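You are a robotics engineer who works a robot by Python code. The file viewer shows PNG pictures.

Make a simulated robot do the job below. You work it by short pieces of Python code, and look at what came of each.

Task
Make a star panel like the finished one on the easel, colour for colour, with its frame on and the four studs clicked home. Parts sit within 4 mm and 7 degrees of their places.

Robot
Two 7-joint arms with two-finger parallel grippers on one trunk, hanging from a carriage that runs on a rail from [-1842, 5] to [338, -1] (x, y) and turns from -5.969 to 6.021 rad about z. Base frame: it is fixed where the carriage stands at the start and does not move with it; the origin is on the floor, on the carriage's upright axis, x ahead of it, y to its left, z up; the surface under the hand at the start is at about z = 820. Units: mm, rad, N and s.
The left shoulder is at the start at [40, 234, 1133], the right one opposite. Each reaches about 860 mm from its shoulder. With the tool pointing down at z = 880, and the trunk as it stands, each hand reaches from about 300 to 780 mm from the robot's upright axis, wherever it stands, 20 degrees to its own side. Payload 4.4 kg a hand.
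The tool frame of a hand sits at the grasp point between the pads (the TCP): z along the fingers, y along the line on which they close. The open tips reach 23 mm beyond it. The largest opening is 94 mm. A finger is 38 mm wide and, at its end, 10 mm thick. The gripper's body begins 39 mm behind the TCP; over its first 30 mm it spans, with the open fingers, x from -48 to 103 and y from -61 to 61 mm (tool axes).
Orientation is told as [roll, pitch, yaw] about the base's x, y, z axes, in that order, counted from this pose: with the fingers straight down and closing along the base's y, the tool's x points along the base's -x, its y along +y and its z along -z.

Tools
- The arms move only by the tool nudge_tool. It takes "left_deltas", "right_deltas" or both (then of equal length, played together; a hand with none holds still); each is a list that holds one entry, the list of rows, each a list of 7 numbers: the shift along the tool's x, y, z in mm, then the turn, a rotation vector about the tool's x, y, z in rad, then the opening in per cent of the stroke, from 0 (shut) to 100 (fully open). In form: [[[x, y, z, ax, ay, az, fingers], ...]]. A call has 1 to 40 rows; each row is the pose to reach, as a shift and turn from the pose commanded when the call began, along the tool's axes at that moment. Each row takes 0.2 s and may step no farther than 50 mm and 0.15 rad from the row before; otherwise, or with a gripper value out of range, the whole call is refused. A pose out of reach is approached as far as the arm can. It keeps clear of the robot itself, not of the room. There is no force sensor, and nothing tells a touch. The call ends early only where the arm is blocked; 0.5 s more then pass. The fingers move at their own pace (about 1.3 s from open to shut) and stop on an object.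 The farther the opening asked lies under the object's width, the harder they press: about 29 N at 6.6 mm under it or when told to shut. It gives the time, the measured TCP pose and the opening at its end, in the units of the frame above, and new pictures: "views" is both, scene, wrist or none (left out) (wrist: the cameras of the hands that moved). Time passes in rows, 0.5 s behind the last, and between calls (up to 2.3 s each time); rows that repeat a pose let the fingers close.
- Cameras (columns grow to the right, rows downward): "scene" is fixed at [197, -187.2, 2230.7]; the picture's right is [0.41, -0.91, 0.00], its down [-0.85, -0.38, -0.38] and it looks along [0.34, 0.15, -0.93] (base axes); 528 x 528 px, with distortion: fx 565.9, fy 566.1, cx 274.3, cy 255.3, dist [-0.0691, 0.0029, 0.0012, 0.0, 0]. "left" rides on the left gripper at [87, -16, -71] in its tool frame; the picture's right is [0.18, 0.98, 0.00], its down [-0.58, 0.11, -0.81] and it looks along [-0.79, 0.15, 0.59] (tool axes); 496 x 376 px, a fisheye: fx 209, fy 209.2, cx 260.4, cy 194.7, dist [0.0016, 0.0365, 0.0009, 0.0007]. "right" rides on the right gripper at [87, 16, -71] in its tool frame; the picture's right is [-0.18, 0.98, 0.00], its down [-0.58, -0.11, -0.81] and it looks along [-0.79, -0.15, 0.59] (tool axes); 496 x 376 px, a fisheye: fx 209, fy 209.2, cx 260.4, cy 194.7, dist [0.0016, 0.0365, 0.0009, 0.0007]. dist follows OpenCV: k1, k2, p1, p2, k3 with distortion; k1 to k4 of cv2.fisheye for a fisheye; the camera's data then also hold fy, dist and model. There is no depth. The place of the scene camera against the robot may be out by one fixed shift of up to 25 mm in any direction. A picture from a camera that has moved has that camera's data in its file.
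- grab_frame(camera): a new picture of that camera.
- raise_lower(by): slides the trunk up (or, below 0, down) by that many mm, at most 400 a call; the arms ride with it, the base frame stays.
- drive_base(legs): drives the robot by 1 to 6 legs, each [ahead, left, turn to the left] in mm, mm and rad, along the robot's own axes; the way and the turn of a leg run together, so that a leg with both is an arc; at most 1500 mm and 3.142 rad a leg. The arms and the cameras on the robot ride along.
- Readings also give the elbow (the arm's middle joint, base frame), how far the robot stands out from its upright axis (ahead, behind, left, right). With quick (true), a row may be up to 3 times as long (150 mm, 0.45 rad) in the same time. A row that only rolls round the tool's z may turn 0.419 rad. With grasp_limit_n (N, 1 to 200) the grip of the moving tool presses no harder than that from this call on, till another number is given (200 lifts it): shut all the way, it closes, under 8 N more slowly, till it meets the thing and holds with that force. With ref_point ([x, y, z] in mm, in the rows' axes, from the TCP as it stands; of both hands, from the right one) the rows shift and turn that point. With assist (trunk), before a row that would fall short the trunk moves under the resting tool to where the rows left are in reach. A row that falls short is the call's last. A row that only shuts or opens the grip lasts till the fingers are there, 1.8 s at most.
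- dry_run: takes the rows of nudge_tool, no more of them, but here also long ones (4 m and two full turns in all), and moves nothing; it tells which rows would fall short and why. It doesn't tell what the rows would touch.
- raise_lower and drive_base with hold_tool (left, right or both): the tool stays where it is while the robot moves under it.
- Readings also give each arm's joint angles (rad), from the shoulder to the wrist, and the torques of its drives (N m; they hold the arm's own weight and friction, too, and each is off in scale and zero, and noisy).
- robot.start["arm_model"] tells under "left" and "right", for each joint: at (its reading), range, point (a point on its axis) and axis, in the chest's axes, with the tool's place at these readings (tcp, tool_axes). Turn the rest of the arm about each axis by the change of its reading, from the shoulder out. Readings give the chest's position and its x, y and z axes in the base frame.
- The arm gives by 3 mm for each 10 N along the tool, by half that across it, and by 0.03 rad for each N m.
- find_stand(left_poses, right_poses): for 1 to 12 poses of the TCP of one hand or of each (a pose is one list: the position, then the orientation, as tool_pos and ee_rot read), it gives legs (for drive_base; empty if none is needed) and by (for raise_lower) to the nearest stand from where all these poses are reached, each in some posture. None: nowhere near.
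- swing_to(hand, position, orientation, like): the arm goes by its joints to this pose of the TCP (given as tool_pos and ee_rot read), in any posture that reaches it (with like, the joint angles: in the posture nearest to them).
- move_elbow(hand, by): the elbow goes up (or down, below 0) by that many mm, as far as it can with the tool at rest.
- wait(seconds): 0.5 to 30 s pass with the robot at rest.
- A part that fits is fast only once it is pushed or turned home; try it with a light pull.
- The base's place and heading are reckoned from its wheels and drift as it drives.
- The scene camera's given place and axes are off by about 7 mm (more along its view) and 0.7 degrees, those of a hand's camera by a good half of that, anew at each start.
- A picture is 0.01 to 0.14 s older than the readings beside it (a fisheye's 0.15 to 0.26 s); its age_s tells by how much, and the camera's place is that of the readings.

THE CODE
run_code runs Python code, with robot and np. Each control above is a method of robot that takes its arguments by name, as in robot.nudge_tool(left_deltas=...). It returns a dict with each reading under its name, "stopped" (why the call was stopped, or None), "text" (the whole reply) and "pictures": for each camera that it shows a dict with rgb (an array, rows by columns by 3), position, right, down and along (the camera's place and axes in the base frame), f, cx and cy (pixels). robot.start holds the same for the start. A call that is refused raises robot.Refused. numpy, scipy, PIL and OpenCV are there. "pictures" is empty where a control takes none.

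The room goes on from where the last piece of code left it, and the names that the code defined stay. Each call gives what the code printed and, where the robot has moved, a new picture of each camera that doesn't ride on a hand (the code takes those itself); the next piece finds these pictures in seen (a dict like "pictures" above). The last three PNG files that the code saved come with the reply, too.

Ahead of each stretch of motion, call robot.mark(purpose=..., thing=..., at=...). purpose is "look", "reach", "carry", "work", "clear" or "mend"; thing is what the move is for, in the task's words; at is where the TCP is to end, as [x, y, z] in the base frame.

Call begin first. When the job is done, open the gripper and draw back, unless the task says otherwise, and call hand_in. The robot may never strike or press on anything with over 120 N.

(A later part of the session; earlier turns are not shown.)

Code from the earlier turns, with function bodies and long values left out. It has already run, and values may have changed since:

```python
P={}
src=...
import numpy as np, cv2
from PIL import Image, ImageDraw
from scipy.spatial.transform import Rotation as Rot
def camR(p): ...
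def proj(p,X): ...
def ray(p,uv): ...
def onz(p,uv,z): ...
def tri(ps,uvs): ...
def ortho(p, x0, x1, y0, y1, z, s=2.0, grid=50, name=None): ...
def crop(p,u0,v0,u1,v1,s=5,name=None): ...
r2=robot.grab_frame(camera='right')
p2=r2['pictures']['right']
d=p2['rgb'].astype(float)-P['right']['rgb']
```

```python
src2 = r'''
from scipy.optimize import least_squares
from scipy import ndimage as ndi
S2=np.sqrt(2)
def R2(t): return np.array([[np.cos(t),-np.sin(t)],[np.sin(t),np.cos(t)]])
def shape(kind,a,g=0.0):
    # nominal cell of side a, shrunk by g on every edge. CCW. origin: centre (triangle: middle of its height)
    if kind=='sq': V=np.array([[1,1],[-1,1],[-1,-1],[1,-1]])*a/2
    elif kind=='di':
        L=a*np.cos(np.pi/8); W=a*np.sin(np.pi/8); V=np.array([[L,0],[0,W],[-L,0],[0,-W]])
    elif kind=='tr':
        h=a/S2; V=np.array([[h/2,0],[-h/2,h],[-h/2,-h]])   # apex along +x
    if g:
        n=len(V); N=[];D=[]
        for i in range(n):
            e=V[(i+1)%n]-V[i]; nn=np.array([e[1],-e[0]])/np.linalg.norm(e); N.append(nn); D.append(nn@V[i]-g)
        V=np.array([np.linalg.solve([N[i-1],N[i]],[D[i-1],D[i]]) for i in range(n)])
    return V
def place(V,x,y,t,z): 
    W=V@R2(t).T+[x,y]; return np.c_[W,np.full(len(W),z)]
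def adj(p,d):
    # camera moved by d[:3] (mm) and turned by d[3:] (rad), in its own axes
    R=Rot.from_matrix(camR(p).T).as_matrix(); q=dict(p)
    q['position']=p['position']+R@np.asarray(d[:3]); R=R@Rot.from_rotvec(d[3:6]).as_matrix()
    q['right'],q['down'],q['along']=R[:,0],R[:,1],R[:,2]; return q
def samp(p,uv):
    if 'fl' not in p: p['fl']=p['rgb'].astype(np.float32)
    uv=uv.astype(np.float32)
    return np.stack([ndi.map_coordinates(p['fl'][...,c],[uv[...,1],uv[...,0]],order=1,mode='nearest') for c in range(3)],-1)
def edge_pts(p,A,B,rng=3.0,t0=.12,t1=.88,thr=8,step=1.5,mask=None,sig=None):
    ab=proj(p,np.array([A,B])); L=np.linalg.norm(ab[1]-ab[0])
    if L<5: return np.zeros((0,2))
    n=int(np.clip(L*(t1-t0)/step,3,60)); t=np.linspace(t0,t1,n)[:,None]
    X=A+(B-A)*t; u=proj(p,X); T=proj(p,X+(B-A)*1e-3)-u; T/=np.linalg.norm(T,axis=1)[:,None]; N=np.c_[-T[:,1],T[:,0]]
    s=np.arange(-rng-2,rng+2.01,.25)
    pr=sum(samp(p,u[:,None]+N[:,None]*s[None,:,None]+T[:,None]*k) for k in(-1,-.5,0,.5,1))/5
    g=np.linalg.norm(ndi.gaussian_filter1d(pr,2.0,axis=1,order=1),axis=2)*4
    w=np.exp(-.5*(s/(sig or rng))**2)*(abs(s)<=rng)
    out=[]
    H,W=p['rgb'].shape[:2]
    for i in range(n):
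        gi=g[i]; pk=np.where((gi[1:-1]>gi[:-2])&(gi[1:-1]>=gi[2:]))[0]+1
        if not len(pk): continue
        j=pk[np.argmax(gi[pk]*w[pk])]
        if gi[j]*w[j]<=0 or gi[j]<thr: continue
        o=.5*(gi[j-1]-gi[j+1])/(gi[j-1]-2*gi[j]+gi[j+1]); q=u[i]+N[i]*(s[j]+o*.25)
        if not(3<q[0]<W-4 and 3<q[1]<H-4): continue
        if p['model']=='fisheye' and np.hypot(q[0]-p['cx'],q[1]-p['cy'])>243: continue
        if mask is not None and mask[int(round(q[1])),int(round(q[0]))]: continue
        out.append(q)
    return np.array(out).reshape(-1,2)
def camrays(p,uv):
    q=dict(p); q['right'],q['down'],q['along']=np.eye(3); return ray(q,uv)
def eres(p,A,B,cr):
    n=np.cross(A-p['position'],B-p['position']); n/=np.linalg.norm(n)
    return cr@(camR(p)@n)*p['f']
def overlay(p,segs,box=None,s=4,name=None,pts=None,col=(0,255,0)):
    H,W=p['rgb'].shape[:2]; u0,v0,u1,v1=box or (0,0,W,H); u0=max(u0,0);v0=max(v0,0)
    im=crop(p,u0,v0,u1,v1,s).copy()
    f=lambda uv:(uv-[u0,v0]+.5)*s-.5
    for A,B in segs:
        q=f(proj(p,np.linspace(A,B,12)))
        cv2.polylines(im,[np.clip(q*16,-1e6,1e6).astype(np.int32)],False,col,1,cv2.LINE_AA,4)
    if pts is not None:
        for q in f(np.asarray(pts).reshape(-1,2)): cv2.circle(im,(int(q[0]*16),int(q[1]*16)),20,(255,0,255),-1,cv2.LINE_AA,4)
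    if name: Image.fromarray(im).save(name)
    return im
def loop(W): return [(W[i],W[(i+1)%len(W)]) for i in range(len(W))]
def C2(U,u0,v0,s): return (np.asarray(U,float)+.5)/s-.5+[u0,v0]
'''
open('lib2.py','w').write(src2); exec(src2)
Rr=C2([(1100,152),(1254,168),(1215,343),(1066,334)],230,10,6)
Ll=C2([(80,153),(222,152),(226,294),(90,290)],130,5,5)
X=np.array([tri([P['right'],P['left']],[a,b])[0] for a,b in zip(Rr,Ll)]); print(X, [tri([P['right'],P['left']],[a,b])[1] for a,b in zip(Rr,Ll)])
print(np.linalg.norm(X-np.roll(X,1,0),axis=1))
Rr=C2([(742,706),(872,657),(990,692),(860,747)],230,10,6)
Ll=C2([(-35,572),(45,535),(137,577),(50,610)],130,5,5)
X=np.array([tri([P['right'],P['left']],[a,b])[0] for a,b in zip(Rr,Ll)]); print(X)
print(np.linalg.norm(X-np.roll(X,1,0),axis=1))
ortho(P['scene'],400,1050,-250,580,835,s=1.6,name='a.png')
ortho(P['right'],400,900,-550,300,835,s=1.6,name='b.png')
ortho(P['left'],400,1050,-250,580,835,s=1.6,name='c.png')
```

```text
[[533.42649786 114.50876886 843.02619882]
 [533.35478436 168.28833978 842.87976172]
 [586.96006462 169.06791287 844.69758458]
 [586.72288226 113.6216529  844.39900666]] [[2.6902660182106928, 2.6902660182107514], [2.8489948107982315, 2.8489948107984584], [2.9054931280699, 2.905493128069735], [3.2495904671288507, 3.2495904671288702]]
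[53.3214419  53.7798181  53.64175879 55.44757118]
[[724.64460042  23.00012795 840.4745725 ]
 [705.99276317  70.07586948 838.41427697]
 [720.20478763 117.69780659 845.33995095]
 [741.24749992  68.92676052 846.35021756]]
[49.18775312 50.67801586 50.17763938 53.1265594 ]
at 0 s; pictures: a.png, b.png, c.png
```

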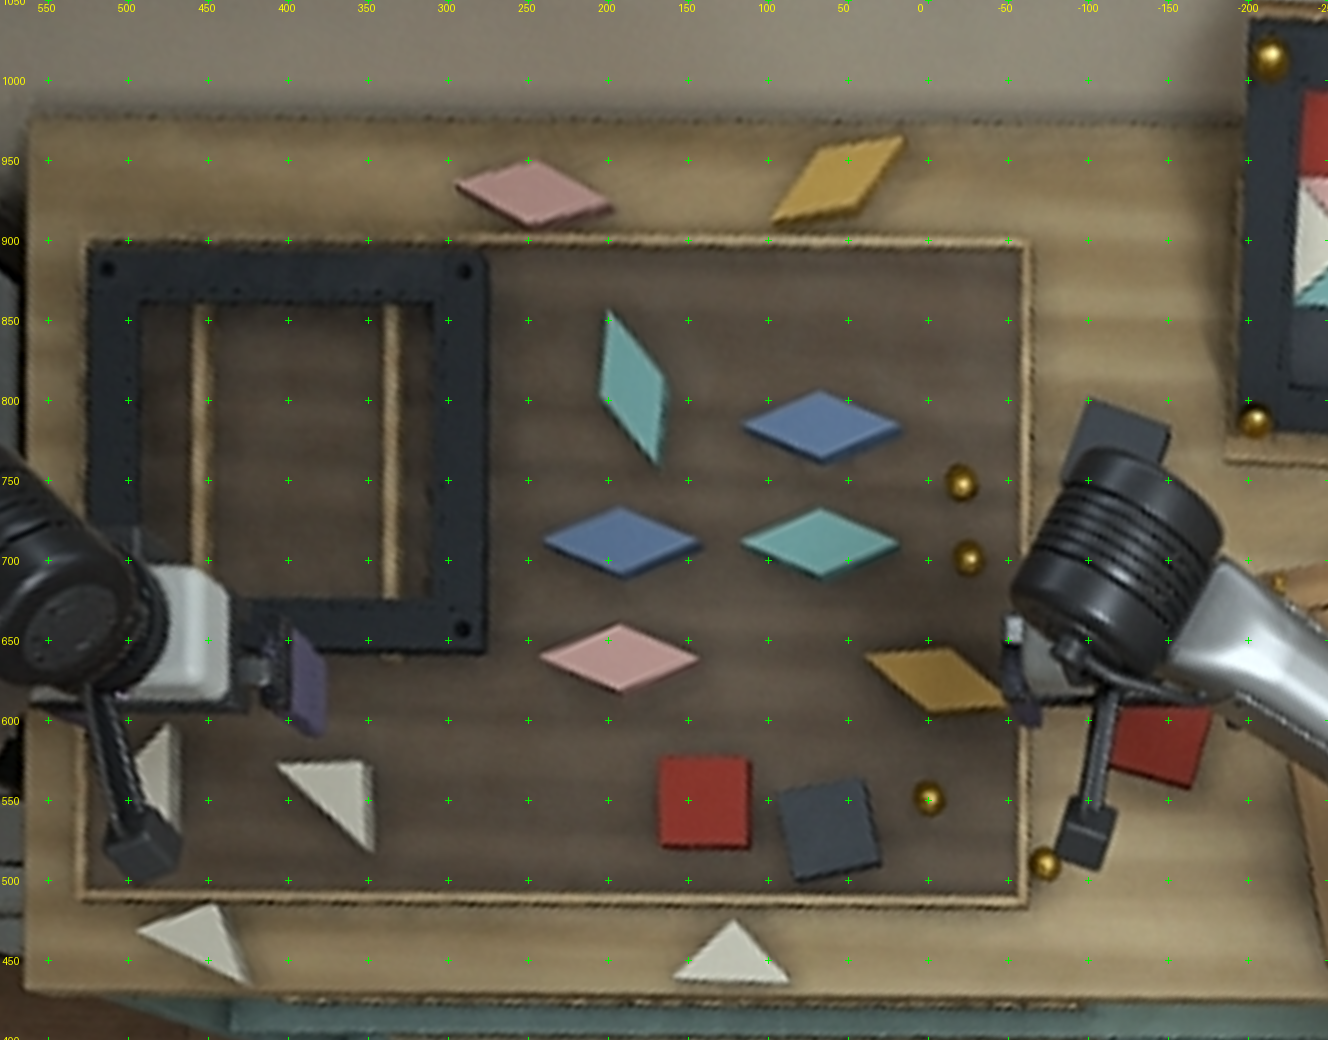

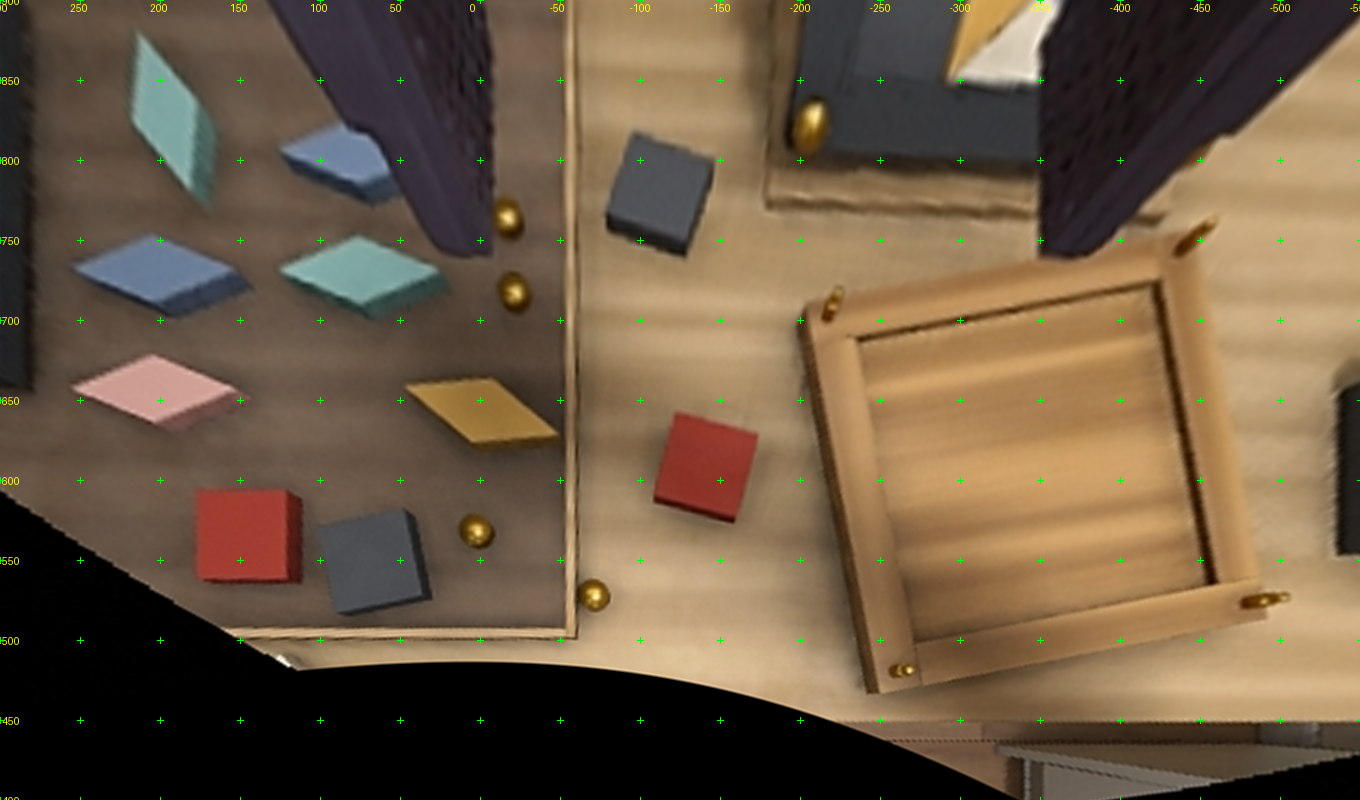

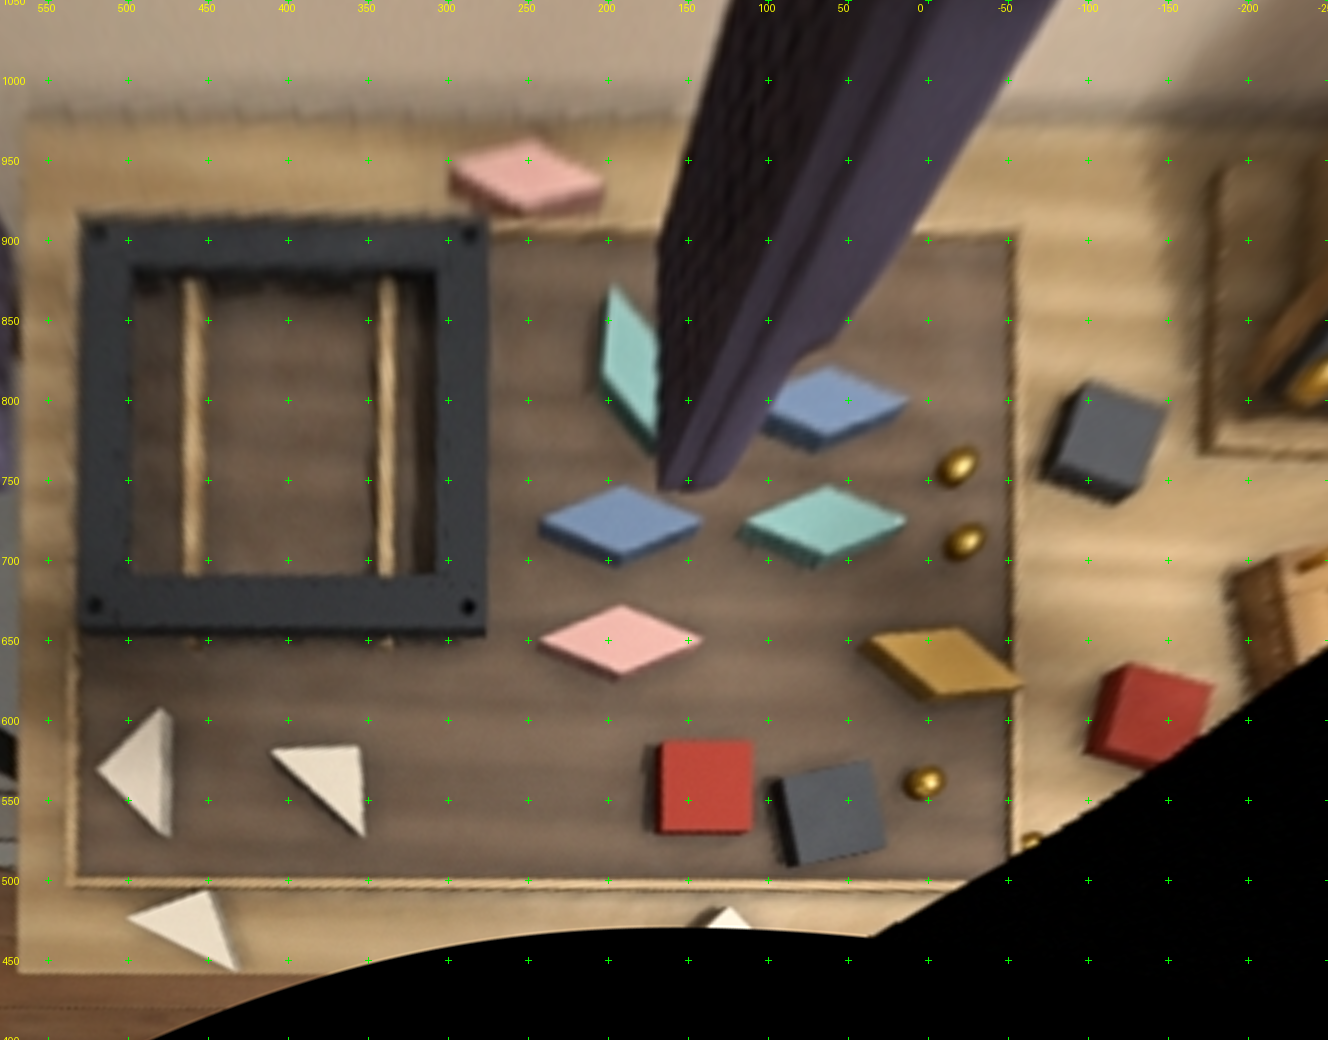

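```python
def persp(p,look,fov=90,W=1000,H=800,up=(0,0,1),name=None):
    a=np.array(look,float); a/=np.linalg.norm(a); r=np.cross(a,up); r/=np.linalg.norm(r); d=np.cross(a,r)
    f=W/2/np.tan(np.radians(fov/2)); u,v=np.meshgrid(np.arange(W)-W/2,np.arange(H)-H/2)
    G=p['position']+(a*f+u[...,None]*r+v[...,None]*d)
    uv=proj(p,G).astype(np.float32); im=cv2.remap(p['rgb'],uv[...,0],uv[...,1],cv2.INTER_CUBIC)
    if name: Image.fromarray(im).save(name)
    return im
persp(P['right'],(1,-0.7,-0.3),110,name='a.png')
persp(P['left'],(1,0.3,-0.5),120,name='b.png')
crop(P['scene'],0,0,528,260,s=2.8,name='c.png')
for uv in [(80,353),(87,362),(76,362)]: print(ray(P['right'],uv))
```

```text
[ 0.58520284 -0.78678544  0.19616795]
[ 0.60631765 -0.76309323  0.22369782]
[ 0.57381692 -0.78587756  0.23043895]
at 0 s; pictures: a.png, b.png, c.png
```

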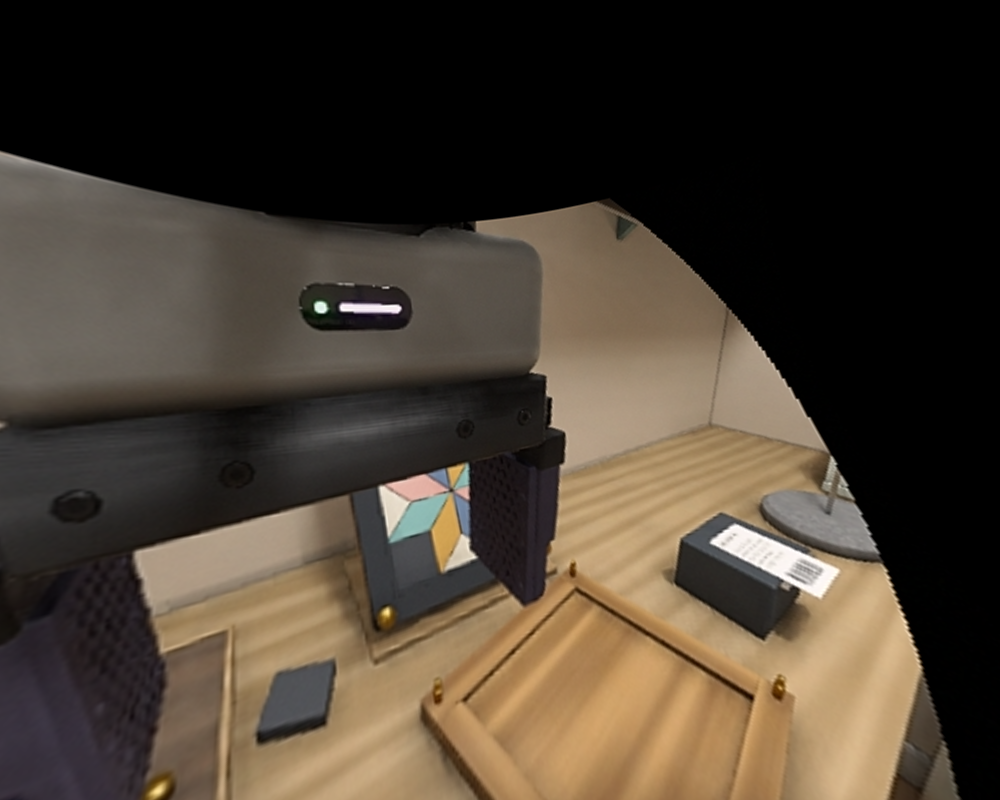

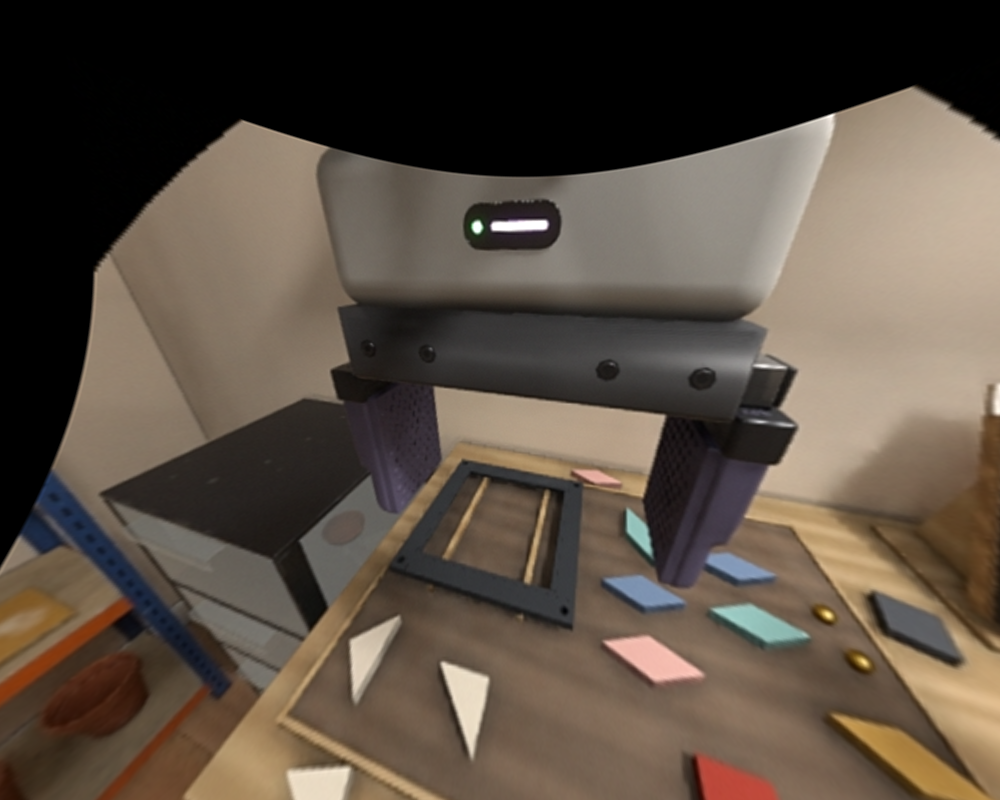

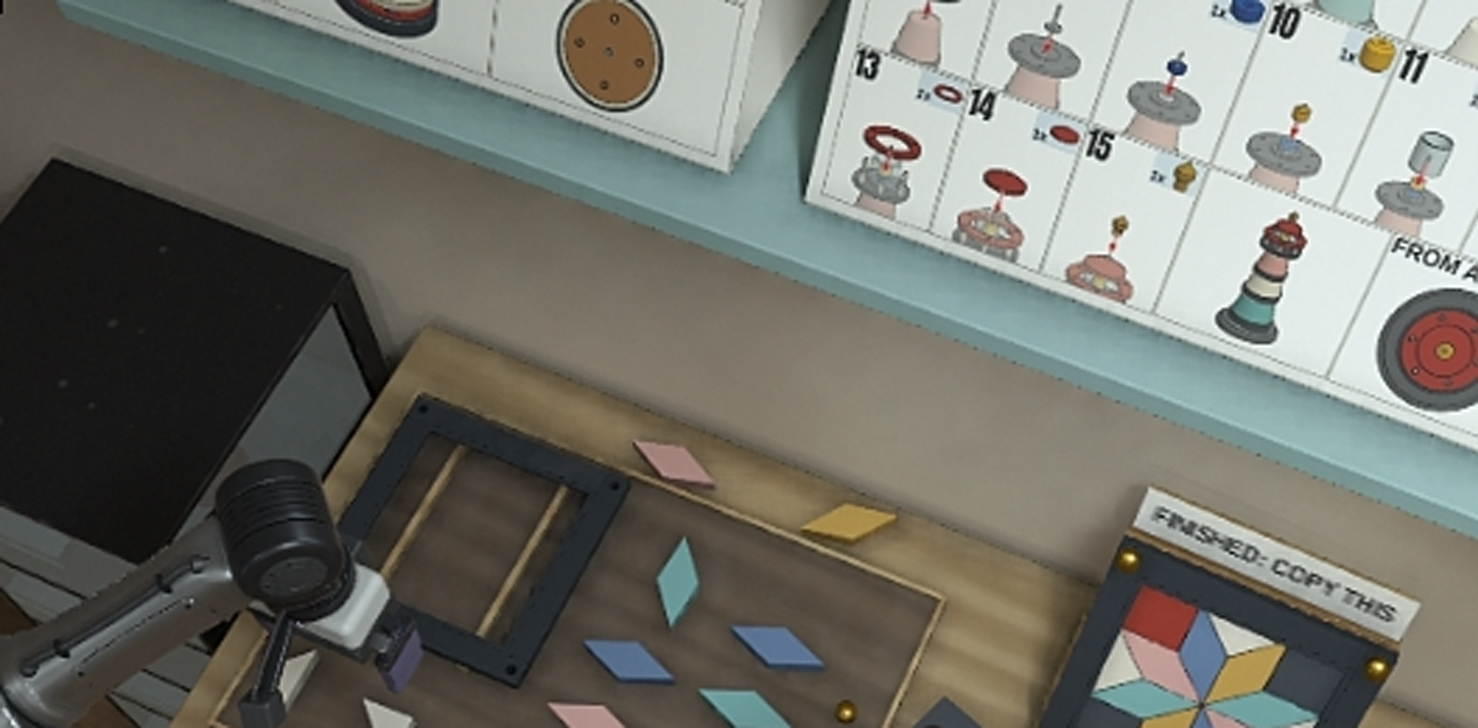

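```python
src3 = r'''
RD=np.array([[-1,0,0],[0,1,0],[0,0,-1.]])
def rpy2R(r): return Rot.from_euler('xyz',r).as_matrix()@RD
def R2rpy(R): return Rot.from_matrix(R@RD.T).as_euler('xyz')
def Ryaw(y): return rpy2R([0,0,y])
def rod(a,t):
    K=np.array([[0,-a[2],a[1]],[a[2],0,-a[0]],[-a[1],a[0],0]]); return np.eye(3)+np.sin(t)*K+(1-np.cos(t))*K@K
AM={h:{k:np.array(v,float) for k,v in robot.start['arm_model'][h].items()} for h in('left','right')}
for h in AM: AM[h]['axis']/=np.linalg.norm(AM[h]['axis'],axis=1)[:,None]
def fk(h,q):
    m=AM[h]; R=np.eye(3); t=np.zeros(3); pts=[];axs=[]
    for i in range(7):
        pts.append(R@m['point'][i]+t); axs.append(R@m['axis'][i])
        Ri=rod(m['axis'][i],q[i]-m['at'][i]); ti=m['point'][i]-Ri@m['point'][i]
        t=R@ti+t; R=R@Ri
    return R@m['tcp']+t, R@Rot.from_matrix(m['tool_axes'].T).as_matrix(), np.array(pts), np.array(axs)
def ik(h,pos,R,q0,chest=(0,0,1134),head=0,it=60):
    Rc=rod([0,0,1],head); pos=Rc.T@(np.array(pos,float)-chest); R=Rc.T@R
    q=np.array(q0,float); lo,hi=AM[h]['range'].T; lo=lo+.04; hi=hi-.04
    for k in range(it):
        p,Rr,pts,axs=fk(h,q); e=np.r_[(pos-p)/300,Rot.from_matrix(R@Rr.T).as_rotvec()]
        if np.linalg.norm(e)<1e-4: break
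        J=np.r_[np.cross(axs,p-pts).T/300,axs.T]; w=np.ones(7)
        for _ in range(2):
            Jw=J*w; dq=w*(Jw.T@np.linalg.solve(Jw@Jw.T+2e-3*np.eye(6),e))
            w=np.where(((q<=lo)&(dq<0))|((q>=hi)&(dq>0)),0,w)
        dq*=min(1,.4/max(abs(dq).max(),1e-9)); q=np.clip(q+dq,lo,hi)
    return q,float(np.linalg.norm(e))
'''
open('lib3.py','w').write(src3); exec(src3)
for h in AM:
    p=AM[h]['point']; print(np.linalg.norm(p[3]-p[1]),np.linalg.norm(p[5]-p[3]))
T0={'red1':(605,-140,'sq',-15),'grey1':(780,-113,'sq',-20),'red2':(560,141,'sq',0),'grey2':(543,63,'sq',12),
'yel1':(636,-6,'di',69),'teal1':(723,69,'di',90),'blue1':(795,68,'di',90),'pink1':(650,194,'di',90),'blue2':(723,193,'di',90),'teal2':(818,186,'di',17),
'pink2':(940,249,'di',82),'yel2':(950,56,'di',122),'tr1':(465,123,'tr',0),'tr2':(568,367,'tr',-45),'tr3':(567,497,'tr',90),'tr4':(476,458,'tr',-25)}
pan=[(607,-345),(520,-290),(660,-260),(690,-400),(550,-430)]
def reach(h,xy,bx,hd,cz=1134,z=855):
    best=9
    for yaw in (0,):
        q,e=ik(h,(xy[0],xy[1],z),Ryaw(hd+yaw),AM[h]['at'],(bx,0,cz),hd); best=min(best,e)
    return best<2e-3
for bx,hd in [(0,0),(100,0),(200,0),(250,0),(300,0),(200,.3),(250,.3),(200,-.3),(250,-.3)]:
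    for h in('right','left'):
        print(bx,hd,h,'panel',[int(reach(h,p,bx,hd)) for p in pan],'miss',[k for k,v in T0.items() if not reach(h,v,bx,hd)])
```

```text
375.8716403241936 327.0328882543772
375.81613855714073 326.950852575735
0 0 right panel [1, 1, 1, 0, 1] miss ['grey1', 'teal1', 'blue1', 'pink1', 'blue2', 'teal2', 'pink2', 'yel2', 'tr2', 'tr3', 'tr4']
0 0 left panel [0, 0, 0, 0, 0] miss ['grey1', 'teal1', 'blue1', 'teal2', 'pink2', 'yel2']
100 0 right panel [1, 1, 1, 1, 1] miss ['blue1', 'blue2', 'teal2', 'pink2', 'yel2', 'tr2', 'tr3', 'tr4']
100 0 left panel [0, 0, 0, 0, 0] miss ['grey1', 'pink2', 'yel2']
200 0 right panel [1, 1, 1, 1, 1] miss ['teal2', 'pink2', 'yel2', 'tr2', 'tr3', 'tr4']
200 0 left panel [0, 0, 0, 0, 0] miss ['pink2', 'yel2', 'tr1']
250 0 right panel [1, 0, 1, 1, 1] miss ['teal2', 'pink2', 'yel2', 'tr2', 'tr3', 'tr4']
250 0 left panel [0, 0, 0, 0, 0] miss ['tr1']
300 0 right panel [1, 0, 1, 1, 1] miss ['pink2', 'tr2', 'tr3', 'tr4']
300 0 left panel [0, 0, 0, 0, 0] miss ['red2', 'grey2', 'tr1', 'tr2', 'tr4']
200 0.3 right panel [1, 0, 1, 1, 1] miss ['pink2', 'yel2', 'tr2', 'tr3', 'tr4']
200 0.3 left panel [0, 0, 0, 0, 0] miss ['grey1', 'pink2', 'yel2']
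250 0.3 right panel [1, 0, 1, 1, 1] miss ['red1', 'pink2', 'tr2', 'tr3', 'tr4']
250 0.3 left panel [0, 0, 0, 0, 0] miss ['grey1', 'pink2', 'yel2']
200 -0.3 right panel [1, 1, 1, 1, 1] miss ['blue1', 'pink1', 'blue2', 'teal2', 'pink2', 'yel2', 'tr2', 'tr3', 'tr4']
200 -0.3 left panel [1, 1, 1, 0, 0] miss ['red2', 'tr1']
250 -0.3 right panel [1, 1, 1, 1, 1] miss ['blue1', 'pink1', 'blue2', 'teal2', 'pink2', 'yel2', 'tr2', 'tr3', 'tr4']
250 -0.3 left panel [1, 1, 1, 0, 0] miss ['red2', 'grey2', 'tr1', 'tr2']
at 0 s; pictures: none, as the robot has not moved
```

```python
PC=np.array([611,-349.]); PA=np.radians(11.4); a=55.5
def pw(u,v): return PC+R2(PA)@[u,v]
dia=[pw(51*np.cos(t),51*np.sin(t)) for t in np.radians(22.5+45*np.arange(8))]
trs=[pw(75*np.cos(t),75*np.sin(t)) for t in np.radians(90*np.arange(4))]
sqs=[pw(95*np.cos(t),95*np.sin(t)) for t in np.radians(45+90*np.arange(4))]
pegs=[pw(158*np.cos(t),158*np.sin(t)) for t in np.radians(45+90*np.arange(4))]
def reach2(h,xy,bx,hd,cz,z=865):
    q,e=ik(h,(xy[0],xy[1],z),Ryaw(hd+(.3 if h=='right' else -.3)),AM[h]['at'],(bx,0,cz),hd,it=100)
    return e<2e-3
import time; t=time.time()
for cz in(1134,1050):
  for bx,hd in [(200,-.4),(200,-.55),(200,-.7),(250,-.4),(250,-.55),(150,-.7),(150,-.9),(280,-.45)]:
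    s=f'{cz} {bx} {hd}'
    for h in('right','left'):
        f=lambda L:''.join(str(int(reach2(h,p,bx,hd,cz))) for p in L)
        ok=[k for k,v in T0.items() if reach2(h,v,bx,hd,cz)]
        s+=f'\n   {h} di {f(dia)} tr {f(trs)} sq {f(sqs)} pegs {f(pegs)} '+(('ok '+' '.join(ok)) if h=='right' else 'miss '+' '.join(k for k in T0 if k not in ok))
    print(s)
print(time.time()-t)
```

```text
1134 200 -0.4
   right di 11111111 tr 1111 sq 1111 pegs 1111 ok red1 grey1 grey2 yel1 tr1
   left di 11111111 tr 1110 sq 1100 pegs 1100 miss red2 grey2 tr1
1134 200 -0.55
   right di 11111111 tr 1111 sq 1111 pegs 1111 ok red1 grey2 yel1
   left di 11111111 tr 1111 sq 1111 pegs 1100 miss red2 grey2 tr1
1134 200 -0.7
   right di 11111111 tr 1111 sq 1111 pegs 1110 ok red1
   left di 11111111 tr 1111 sq 1111 pegs 1111 miss red2 grey2 tr1
1134 250 -0.4
   right di 11111111 tr 1111 sq 1111 pegs 1111 ok red1 grey1 grey2 yel1 teal1
   left di 11111111 tr 1110 sq 1100 pegs 1100 miss red2 grey2 tr1 tr2
1134 250 -0.55
   right di 11111111 tr 1111 sq 1111 pegs 1111 ok red1 grey1 grey2 yel1
   left di 11111111 tr 1111 sq 1111 pegs 1100 miss red2 grey2 pink1 tr1 tr2
1134 150 -0.7
   right di 11111111 tr 1111 sq 1111 pegs 1110 ok red1
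   left di 11111111 tr 1111 sq 1111 pegs 1110 miss red2 grey2 tr1
1134 150 -0.9
   right di 01111110 tr 0111 sq 0110 pegs 0110 ok 
   left di 11111111 tr 1111 sq 1111 pegs 1111 miss red2 grey2 tr1
1134 280 -0.45
   right di 11111111 tr 1111 sq 1111 pegs 1011 ok red1 grey1 grey2 yel1 teal1
   left di 11111111 tr 1110 sq 1101 pegs 1100 miss red2 grey2 pink1 tr1 tr2 tr4
1050 200 -0.4
   right di 11111111 tr 1111 sq 1111 pegs 1111 ok red1 grey1 grey2 yel1
   left di 11111111 tr 1110 sq 1100 pegs 1100 miss red2 grey2 tr1
1050 200 -0.55
   right di 11111111 tr 1111 sq 1111 pegs 1111 ok red1 yel1
   left di 11111111 tr 1111 sq 1111 pegs 1100 miss red2 grey2 tr1 tr2 tr4
1050 200 -0.7
   right di 11111111 tr 1111 sq 1111 pegs 1111 ok red1
   left di 11111111 tr 1111 sq 1111 pegs 1111 miss red2 grey2 pink1 tr1 tr2 tr3 tr4
1050 250 -0.4
   right di 11111111 tr 1111 sq 1111 pegs 1011 ok red1 grey1 grey2 yel1 teal1
   left di 11111111 tr 1110 sq 1101 pegs 1100 miss red2 grey2 pink1 tr1 tr2 tr4
1050 250 -0.55
   right di 11111111 tr 1111 sq 1111 pegs 1111 ok red1 grey1 grey2 yel1
   left di 11111111 tr 1111 sq 1111 pegs 1100 miss red2 grey2 pink1 tr1 tr2 tr4
1050 150 -0.7
   right di 11111111 tr 1111 sq 1111 pegs 1110 ok red1
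   left di 11111111 tr 1111 sq 1111 pegs 1110 miss red2 grey2 tr1 tr4
1050 150 -0.9
   right di 11111110 tr 0111 sq 0110 pegs 0110 ok 
   left di 11111111 tr 1111 sq 1111 pegs 1111 miss red2 grey2 tr1 tr2 tr3 tr4
1050 280 -0.45
   right di 11111111 tr 1111 sq 1111 pegs 1011 ok red1 grey1 grey2 yel1 teal1
   left di 11111111 tr 1111 sq 1101 pegs 1100 miss red2 grey2 pink1 tr1 tr2 tr3 tr4
10.499761581420898
at 0 s; pictures: none, as the robot has not moved
```

```python
def planeview(p,O,U,V,ur,vr,s=8,name=None,grid=10):
    us=ur[0]+(np.arange(int((ur[1]-ur[0])*s))+.5)/s; vs=vr[0]+(np.arange(int((vr[1]-vr[0])*s))+.5)/s
    G=np.asarray(O,float)+us[None,:,None]*np.asarray(U,float)+vs[:,None,None]*np.asarray(V,float)
    uv=proj(p,G).astype(np.float32); im=cv2.remap(p['rgb'],uv[...,0],uv[...,1],cv2.INTER_CUBIC)
    if grid:
        I=Image.fromarray(im); D=ImageDraw.Draw(I)
        for x in range(int(np.ceil(ur[0]/grid))*grid,int(ur[1])+1,grid):
            D.text(((x-ur[0])*s-5,2),str(x),fill=(255,255,0))
            for y in range(int(np.ceil(vr[0]/grid))*grid,int(vr[1])+1,grid):
                u,v=(x-ur[0])*s,(y-vr[0])*s; D.line([u-2,v,u+2,v],fill=(0,255,0)); D.line([u,v-2,u,v+2],fill=(0,255,0))
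        for y in range(int(np.ceil(vr[0]/grid))*grid,int(vr[1])+1,grid): D.text((2,(y-vr[0])*s-5),str(y),fill=(255,255,0))
        im=np.array(I)
    if name: Image.fromarray(im).save(name)
    return im
def bright(p,g=.55):
    q=dict(p); q['rgb']=(255*(p['rgb']/255.)**g).astype(np.uint8); return q
ims=[]
for h in('right','left'):
    t=np.array(robot.start[h+'_tool_pos']); R=rpy2R(robot.start[h+'_ee_rot'])
    ims.append(np.hstack([planeview(bright(P[h]),t+R[:,1]*y,R[:,0],R[:,2],(-40,40),(-40,35),7) for y in(-47,47)]))
    print(h,R.T@(P[h]['position']-t))
Image.fromarray(np.vstack(ims)).save('a.png')
```

```text
right [ 86.5527135   17.51626897 -70.23103379]
left [ 87.3561127  -14.32768983 -70.18416402]
at 0 s; pictures: a.png
```

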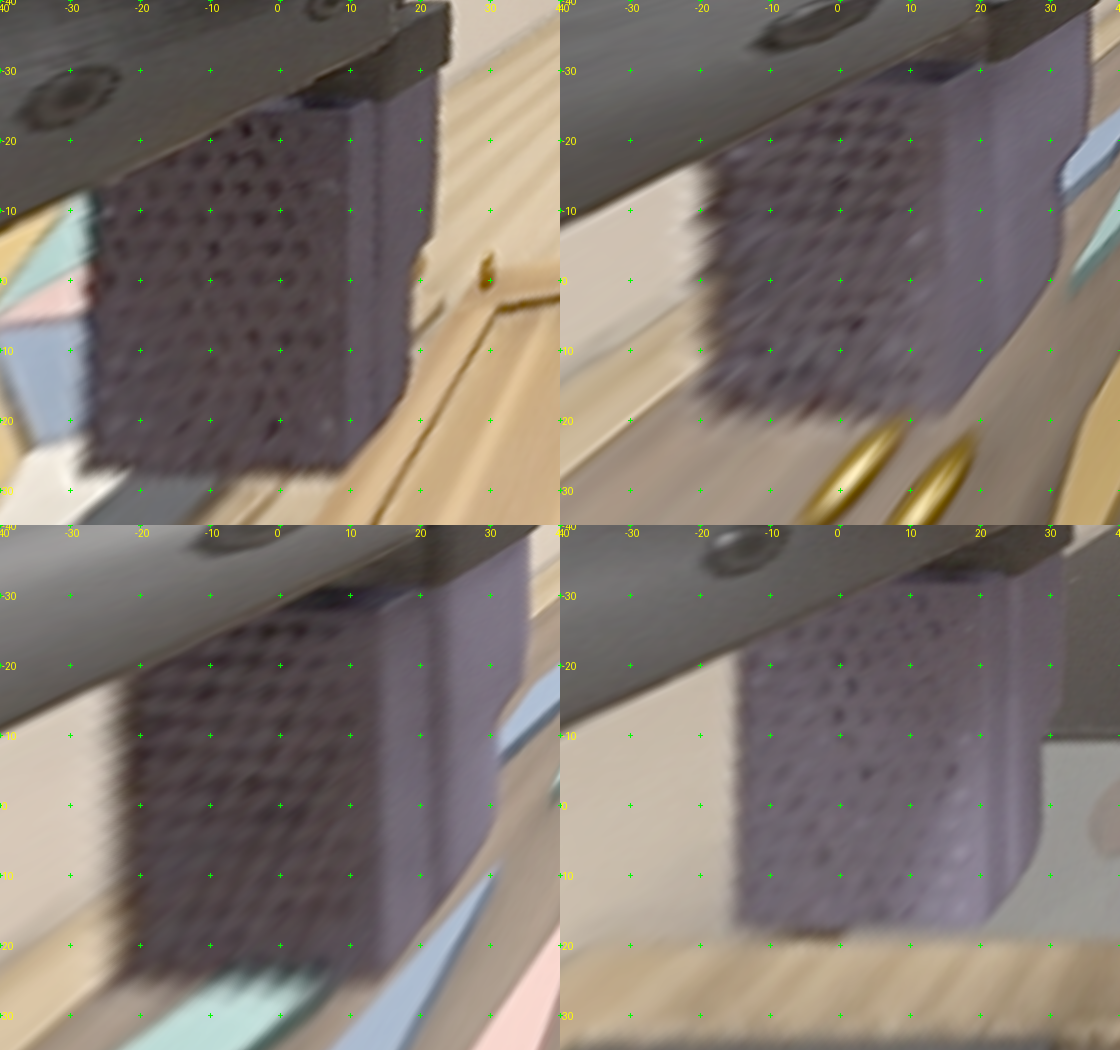

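```python
S=P['scene']
for U in [(700,252),(1000,362),(100,35),(1400,505)]:
    uv=C2(U,0,0,2.8); print(U,[onz(S,uv,z).round(0) for z in(1350,1400,1450,1500)])
print('table back edge',[onz(S,C2(U,0,0,2.8),826).round(0) for U in[(432,325),(800,462),(1080,583)]])
crop(P['right'],55,330,115,376,s=14,name='a.png')
im=crop(bright(S,.7),0,0,200,150,s=6,name='b.png')
crop(bright(S,.7),60,150,200,290,s=7,name='c.png')
```

```text
(700, 252) [array([ 818.,  142., 1350.]), array([ 782.,  123., 1400.]), array([ 747.,  105., 1450.]), array([ 712.,   86., 1500.])]
(1000, 362) [array([ 817.,  -78., 1350.]), array([ 782.,  -84., 1400.]), array([ 747.,  -90., 1450.]), array([ 712.,  -97., 1500.])]
(100, 35) [array([ 823.,  643., 1350.]), array([ 787.,  596., 1400.]), array([ 752.,  549., 1450.]), array([ 716.,  502., 1500.])]
(1400, 505) [array([ 823., -352., 1350.]), array([ 787., -343., 1400.]), array([ 752., -333., 1450.]), array([ 716., -324., 1500.])]
table back edge [array([983., 560., 826.]), array([987., 131., 826.]), array([ 974., -179.,  826.])]
at 0 s; pictures: a.png, b.png, c.png
```

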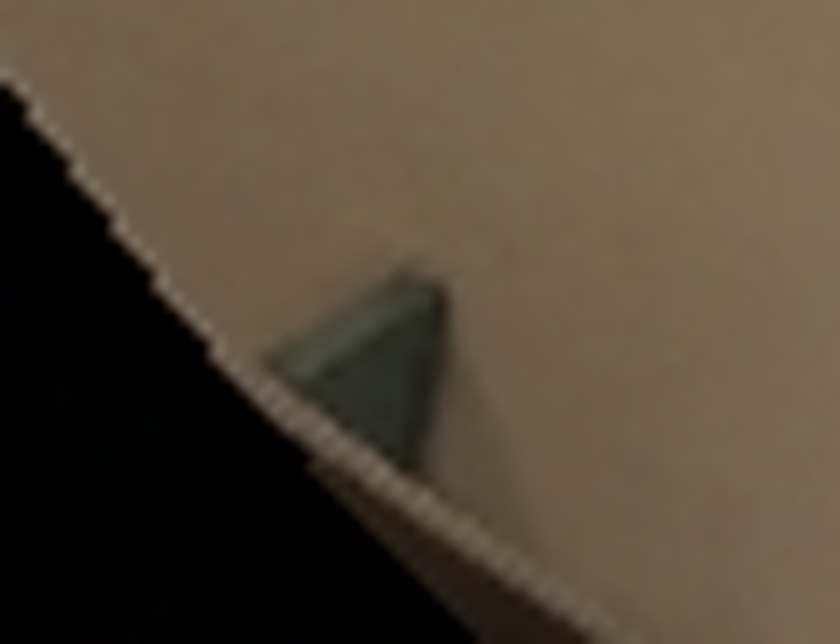

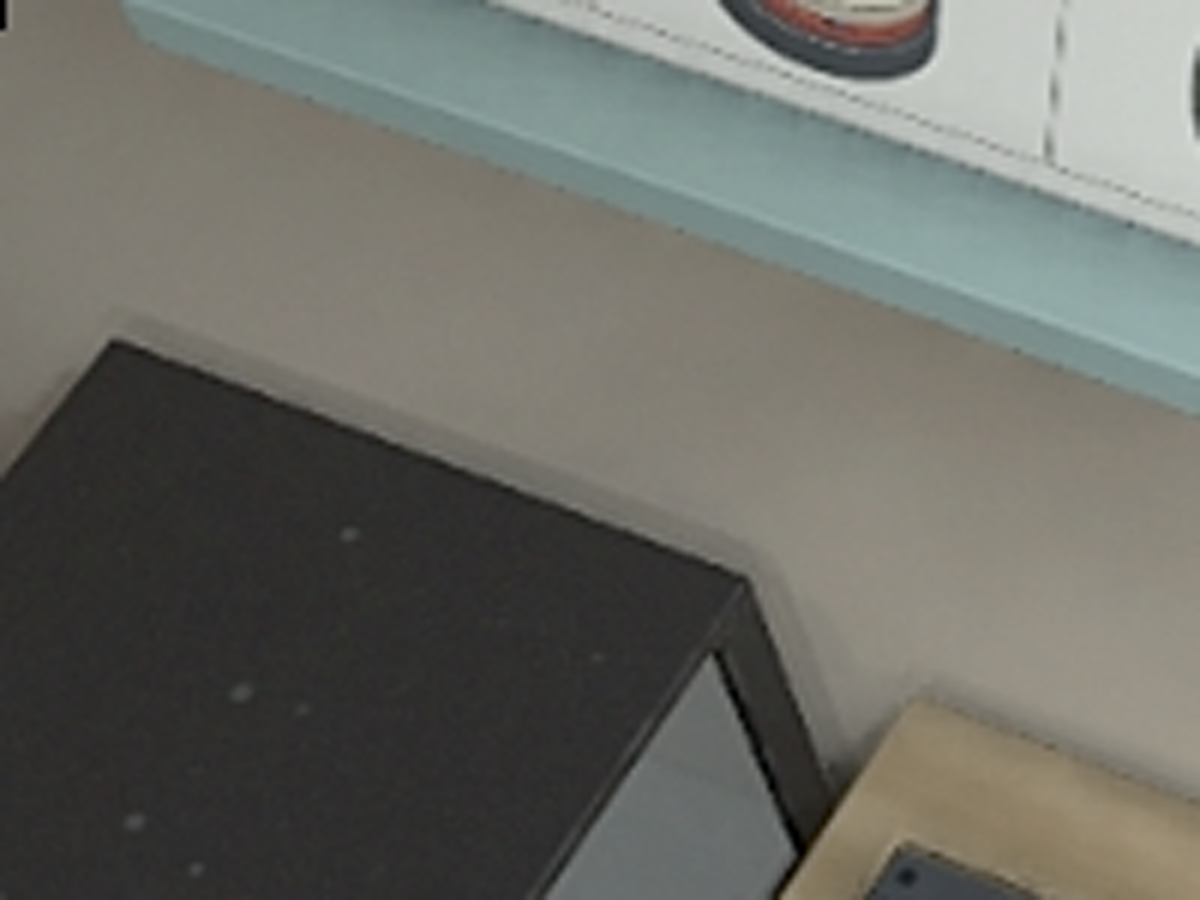

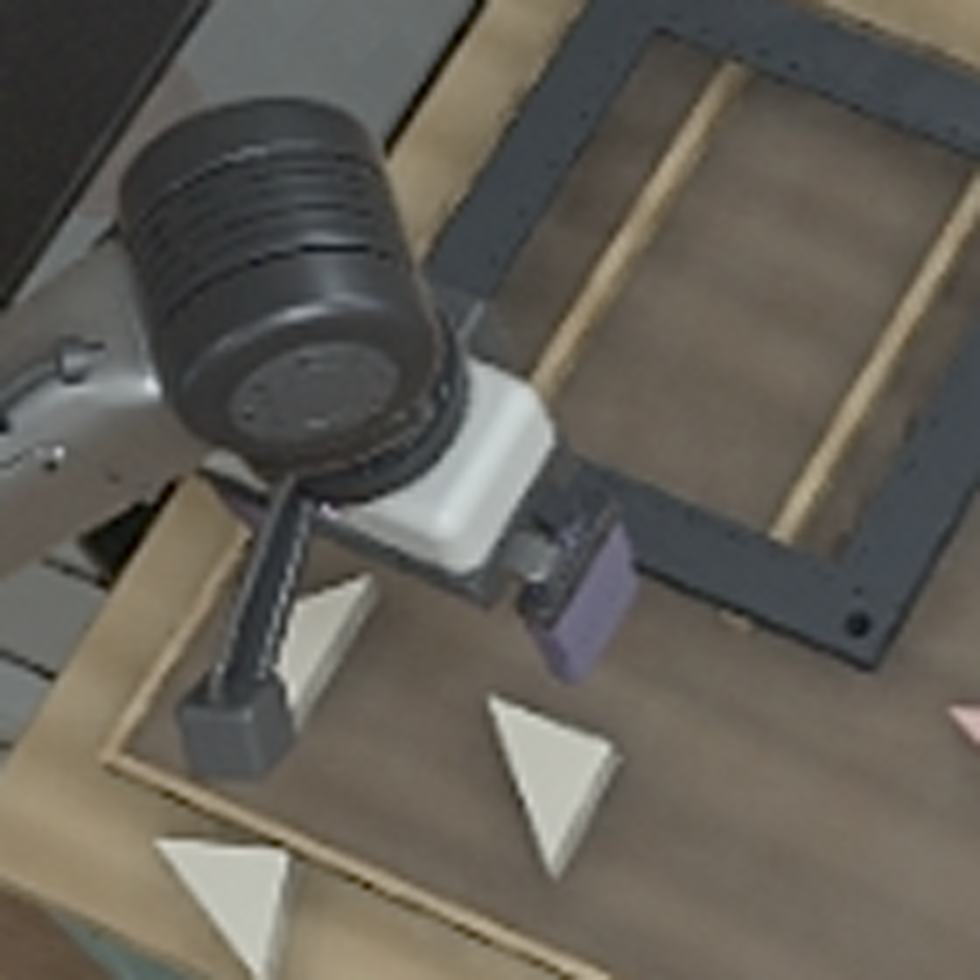

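```python
print('round base',onz(P['right'],[(30,153),(52,160),(22,133)],835).round(0),'printer top',onz(P['right'],[(55,125),(75,170),(96,163),(66,130)],890).round(0))
src4 = r'''
from scipy.spatial.transform import Slerp
class St: pass
def upd(r):
    for k,v in r.items():
        if k not in('pictures',): RS[k]=v
def meas(h): return np.array(RS[h+'_tool_pos'],float), rpy2R(RS[h+'_ee_rot'])
def yawof(R): return float(np.arctan2(-R[1,0],-R[0,0]))
def blend(pts,rad):
    # polyline with rounded corners -> dense points
    pts=[np.array(p,float) for p in pts]; out=[pts[0]]
    for i in range(1,len(pts)-1):
        a,b,c=pts[i-1:i+2]; la,lc=np.linalg.norm(b-a),np.linalg.norm(c-b)
        r=rad[i-1] if hasattr(rad,'__len__') else rad
        ra,rc=min(r,la*(.5 if i>1 else .75)),min(r,lc*(.5 if i<len(pts)-2 else .75))
        p0=b+(a-b)/max(la,1e-9)*ra; p2=b+(c-b)/max(lc,1e-9)*rc
        out+=list(np.linspace(out[-1],p0,30)[1:]); t=np.linspace(0,1,30)[1:,None]
        out+=list((1-t)**2*p0+2*t*(1-t)*b+t*t*p2)
    out+=list(np.linspace(out[-1],pts[-1],30)[1:]); return np.array(out)
def ease(n,a0,a1):
    v=np.minimum(np.minimum((np.arange(n)+.6)/a0,(n-np.arange(n)-.4)/a1),1); return np.cumsum(v)/v.sum()
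def plan(h,pts,R1=None,grip=None,rad=60,v=44,n=None,rs=(0,1),gs=(0,.6),a0=2.5,a1=3.5,dyaw=None,start=None,w=.135):
    p0,R0,g0=start or CMD[h]
    D=blend([p0]+list(pts),rad); s=np.r_[0,np.cumsum(np.linalg.norm(np.diff(D,axis=0),axis=1))]; L=s[-1]
    R1=R0 if R1 is None else R1; g1=g0 if grip is None else grip
    if dyaw is None: dyaw=(yawof(R1)-yawof(R0)+np.pi)%(2*np.pi)-np.pi
    rv=Rot.from_matrix((rod([0,0,1],dyaw)@R0).T@R1).as_rotvec()
    for m in range(n or 1,200):
        f=ease(m,a0,a1); X=np.stack([np.interp(f*L,s,D[:,k]) for k in range(3)],1)
        tt=(np.arange(m)+1)/m
        u=np.clip((tt-rs[0])/(rs[1]-rs[0]),0,1); fr=.5*u+.5*u*u*(3-2*u)
        Rs=[rod([0,0,1],dyaw*k)@R0@Rot.from_rotvec(rv*k).as_matrix() for k in fr]
        ds=np.linalg.norm(np.diff(np.r_[[p0],X],axis=0),axis=1).max()
        da=max(Rot.from_matrix(A.T@B).magnitude() for A,B in zip([R0]+Rs[:-1],Rs))
        if ds<=v and da<=w: break
    G=[g1 if t>gs[0] else g0 for t in tt]
    return list(zip(X,Rs,G))
def torows(h,path):
    p0,R0,_=CMD[h]
    return [[float(x) for x in np.r_[R0.T@(p-p0),Rot.from_matrix(R0.T@R).as_rotvec(),g]] for p,R,g in path]
def play(left=None,right=None,dry=False,quiet=False,**kw):
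    ps={h:list(p) for h,p in(('left',left),('right',right)) if p}
    n=max(len(p) for p in ps.values())
    for p in ps.values(): p+= [p[-1]]*(n-len(p))
    if dry:
        r=robot.dry_run(**{h+'_deltas':[torows(h,p[:40])] for h,p in ps.items()}); print(n,'rows:',r['text']); return r
    for i in range(0,n,40):
        r=robot.nudge_tool(**{h+'_deltas':[torows(h,p[i:i+40])] for h,p in ps.items()},views='none',**kw); upd(r)
        for h,p in ps.items(): CMD[h]=p[i:i+40][-1]
        LOG.append((dict(CMD),{k:v for k,v in r.items() if k!='pictures'}))
        if r['stopped']: print('STOPPED',r['stopped'],r['text']); break
    if not quiet:
        for h in ps:
            p,R=meas(h); print(h,n,'rows t',RS['clock'],'pos',p,'rpy',RS[h+'_ee_rot'],'w',RS[h+'_gripper_width'],'err',(p-CMD[h][0]).round(1),(Rot.from_matrix(R@CMD[h][1].T).as_rotvec()*1e3).round(1),'q',RS[h+'_joint angles'])
    return r
def pct(mm): return float(np.clip(mm/94.*100,0,100))
def snap(h,n=2,tag=''):
    ps=[robot.grab_frame(camera=h)['pictures'][h] for i in range(n)]
    p=dict(ps[-1]); p['rgb']=np.mean([q['rgb'] for q in ps],0).round().astype(np.uint8)
    p['hand']=h; p['ep']=EP; p['tag']=tag; p['id']=len(VIEWS)
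    if h!='scene': p['tool']=meas(h); p['w']=RS[h+'_gripper_width']; p['cmd']=CMD[h]; p['q']=RS[h+'_joint angles']
    p['tools']={k:(meas(k),RS[k+'_gripper_width']) for k in('left','right')}
    VIEWS.append(p); return p
'''
open('lib4.py','w').write(src4); exec(src4)
RS={}; upd(robot.start); LOG=[]; VIEWS=[]; EP=0
CMD={h:(meas(h)[0],Ryaw(0),100.) for h in('left','right')}
for h in('left','right','scene'): snap(h,3,'start')
HB=-0.58; XB=195
def relB(p): return np.r_[R2(-HB)@(np.array(p[:2])-[XB,0]),p[2]]
print(relB((650,0,1020)))
pl=plan('left',[relB((660,0,1020))],Ryaw(np.radians(30)),grip=pct(60))
pr=plan('right',[(540,-380,1060)],n=len(pl))
play(pl,pr,dry=True)
```

```text
round base [[ 578. -883.  835.]
 [ 634. -809.  835.]
 [ 513. -823.  835.]] printer top [[ 533. -575.  890.]
 [ 661. -650.  890.]
 [ 661. -554.  890.]
 [ 555. -555.  890.]]
[ 380.59050571  249.35089124 1020.        ]
9 rows: every row is in reach
at 0 s; pictures: scene
```

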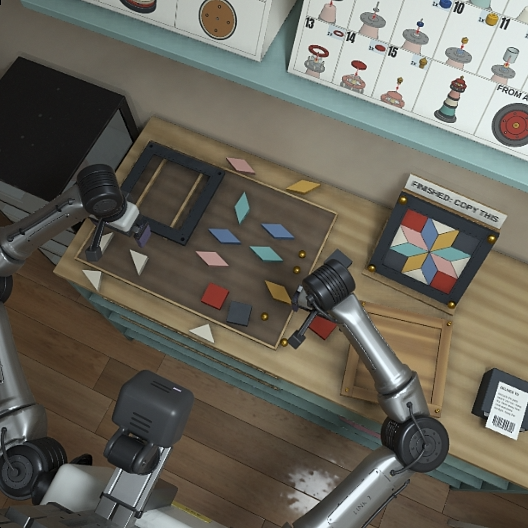

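```python
tl=relB((650,20,1020))
pl=plan('left',[tl],Ryaw(np.radians(-20)),grip=75)
pr=plan('right',[(540,-380,1060)],n=len(pl))
robot.mark(purpose='reach',thing='yellow diamond',at=[float(x) for x in tl])
play(pl,pr)
for h in('left','right','scene'): snap(h,3,'predrive')
Image.fromarray(np.vstack([crop(VIEWS[-3],0,0,496,300,2),crop(VIEWS[-2],0,0,496,300,2)])).save('a.png')
print(RS['text'])
```

```text
left 9 rows t 2.3 pos [ 371.6  265.7 1019.5] rpy [-0.002, 0.006, -0.347] w 70.9 err [ 2.  -0.4 -0.5] [0.2 6.3 2.1] q [1.665, 1.127, -1.52, 2.334, 1.698, -1.642, 0.864]
right 9 rows t 2.3 pos [ 541.4 -379.6 1058.5] rpy [-0.001, 0.001, 0.001] w 94.0 err [ 1.4  0.4 -1.5] [-1.  1.  1.] q [1.674, 1.021, -1.478, 1.628, -1.506, 1.747, -2.527]
clock: 2.3
left_tool_pos: [371.6, 265.7, 1019.5]
left_ee_rot: [-0.002, 0.006, -0.347]
left_gripper_width: 70.9
left_joint angles: [1.665, 1.127, -1.52, 2.334, 1.698, -1.642, 0.864]
left_joint torques: [14.55, -2.11, 6.75, -1.36, 0.1, 0.04, 0.03]
left_elbow: [226.6, 561.2, 1156.6]
right_tool_pos: [541.4, -379.6, 1058.5]
right_ee_rot: [-0.001, 0.001, 0.001]
right_gripper_width: 94.0
right_joint angles: [1.674, 1.021, -1.478, 1.628, -1.506, 1.747, -2.527]
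right_joint torques: [17.39, -3.93, 11.17, -2.53, 0.11, 0.55, -0.04]
right_elbow: [261.7, -538.1, 1162.8]
left joints allow a turn about the tool's z of: [3.84, -2.094]
right joints allow a turn about the tool's z of: [5.411, -0.349]
trunk travel left (down, up): [-350.0, 420.0]
robot x, y, heading: [-2.4, 0.9, 0.001]
stands out: [594.0, 94.0, 625.0, 609.0]
chest position: [0.5, 0.3, 1135.8]
chest axes: [[1.0, 0.0, 0.0], [0.0, 1.0, 0.0], [0.0, 0.0, 1.0]]
at 2 s; pictures: scene, a.png
```

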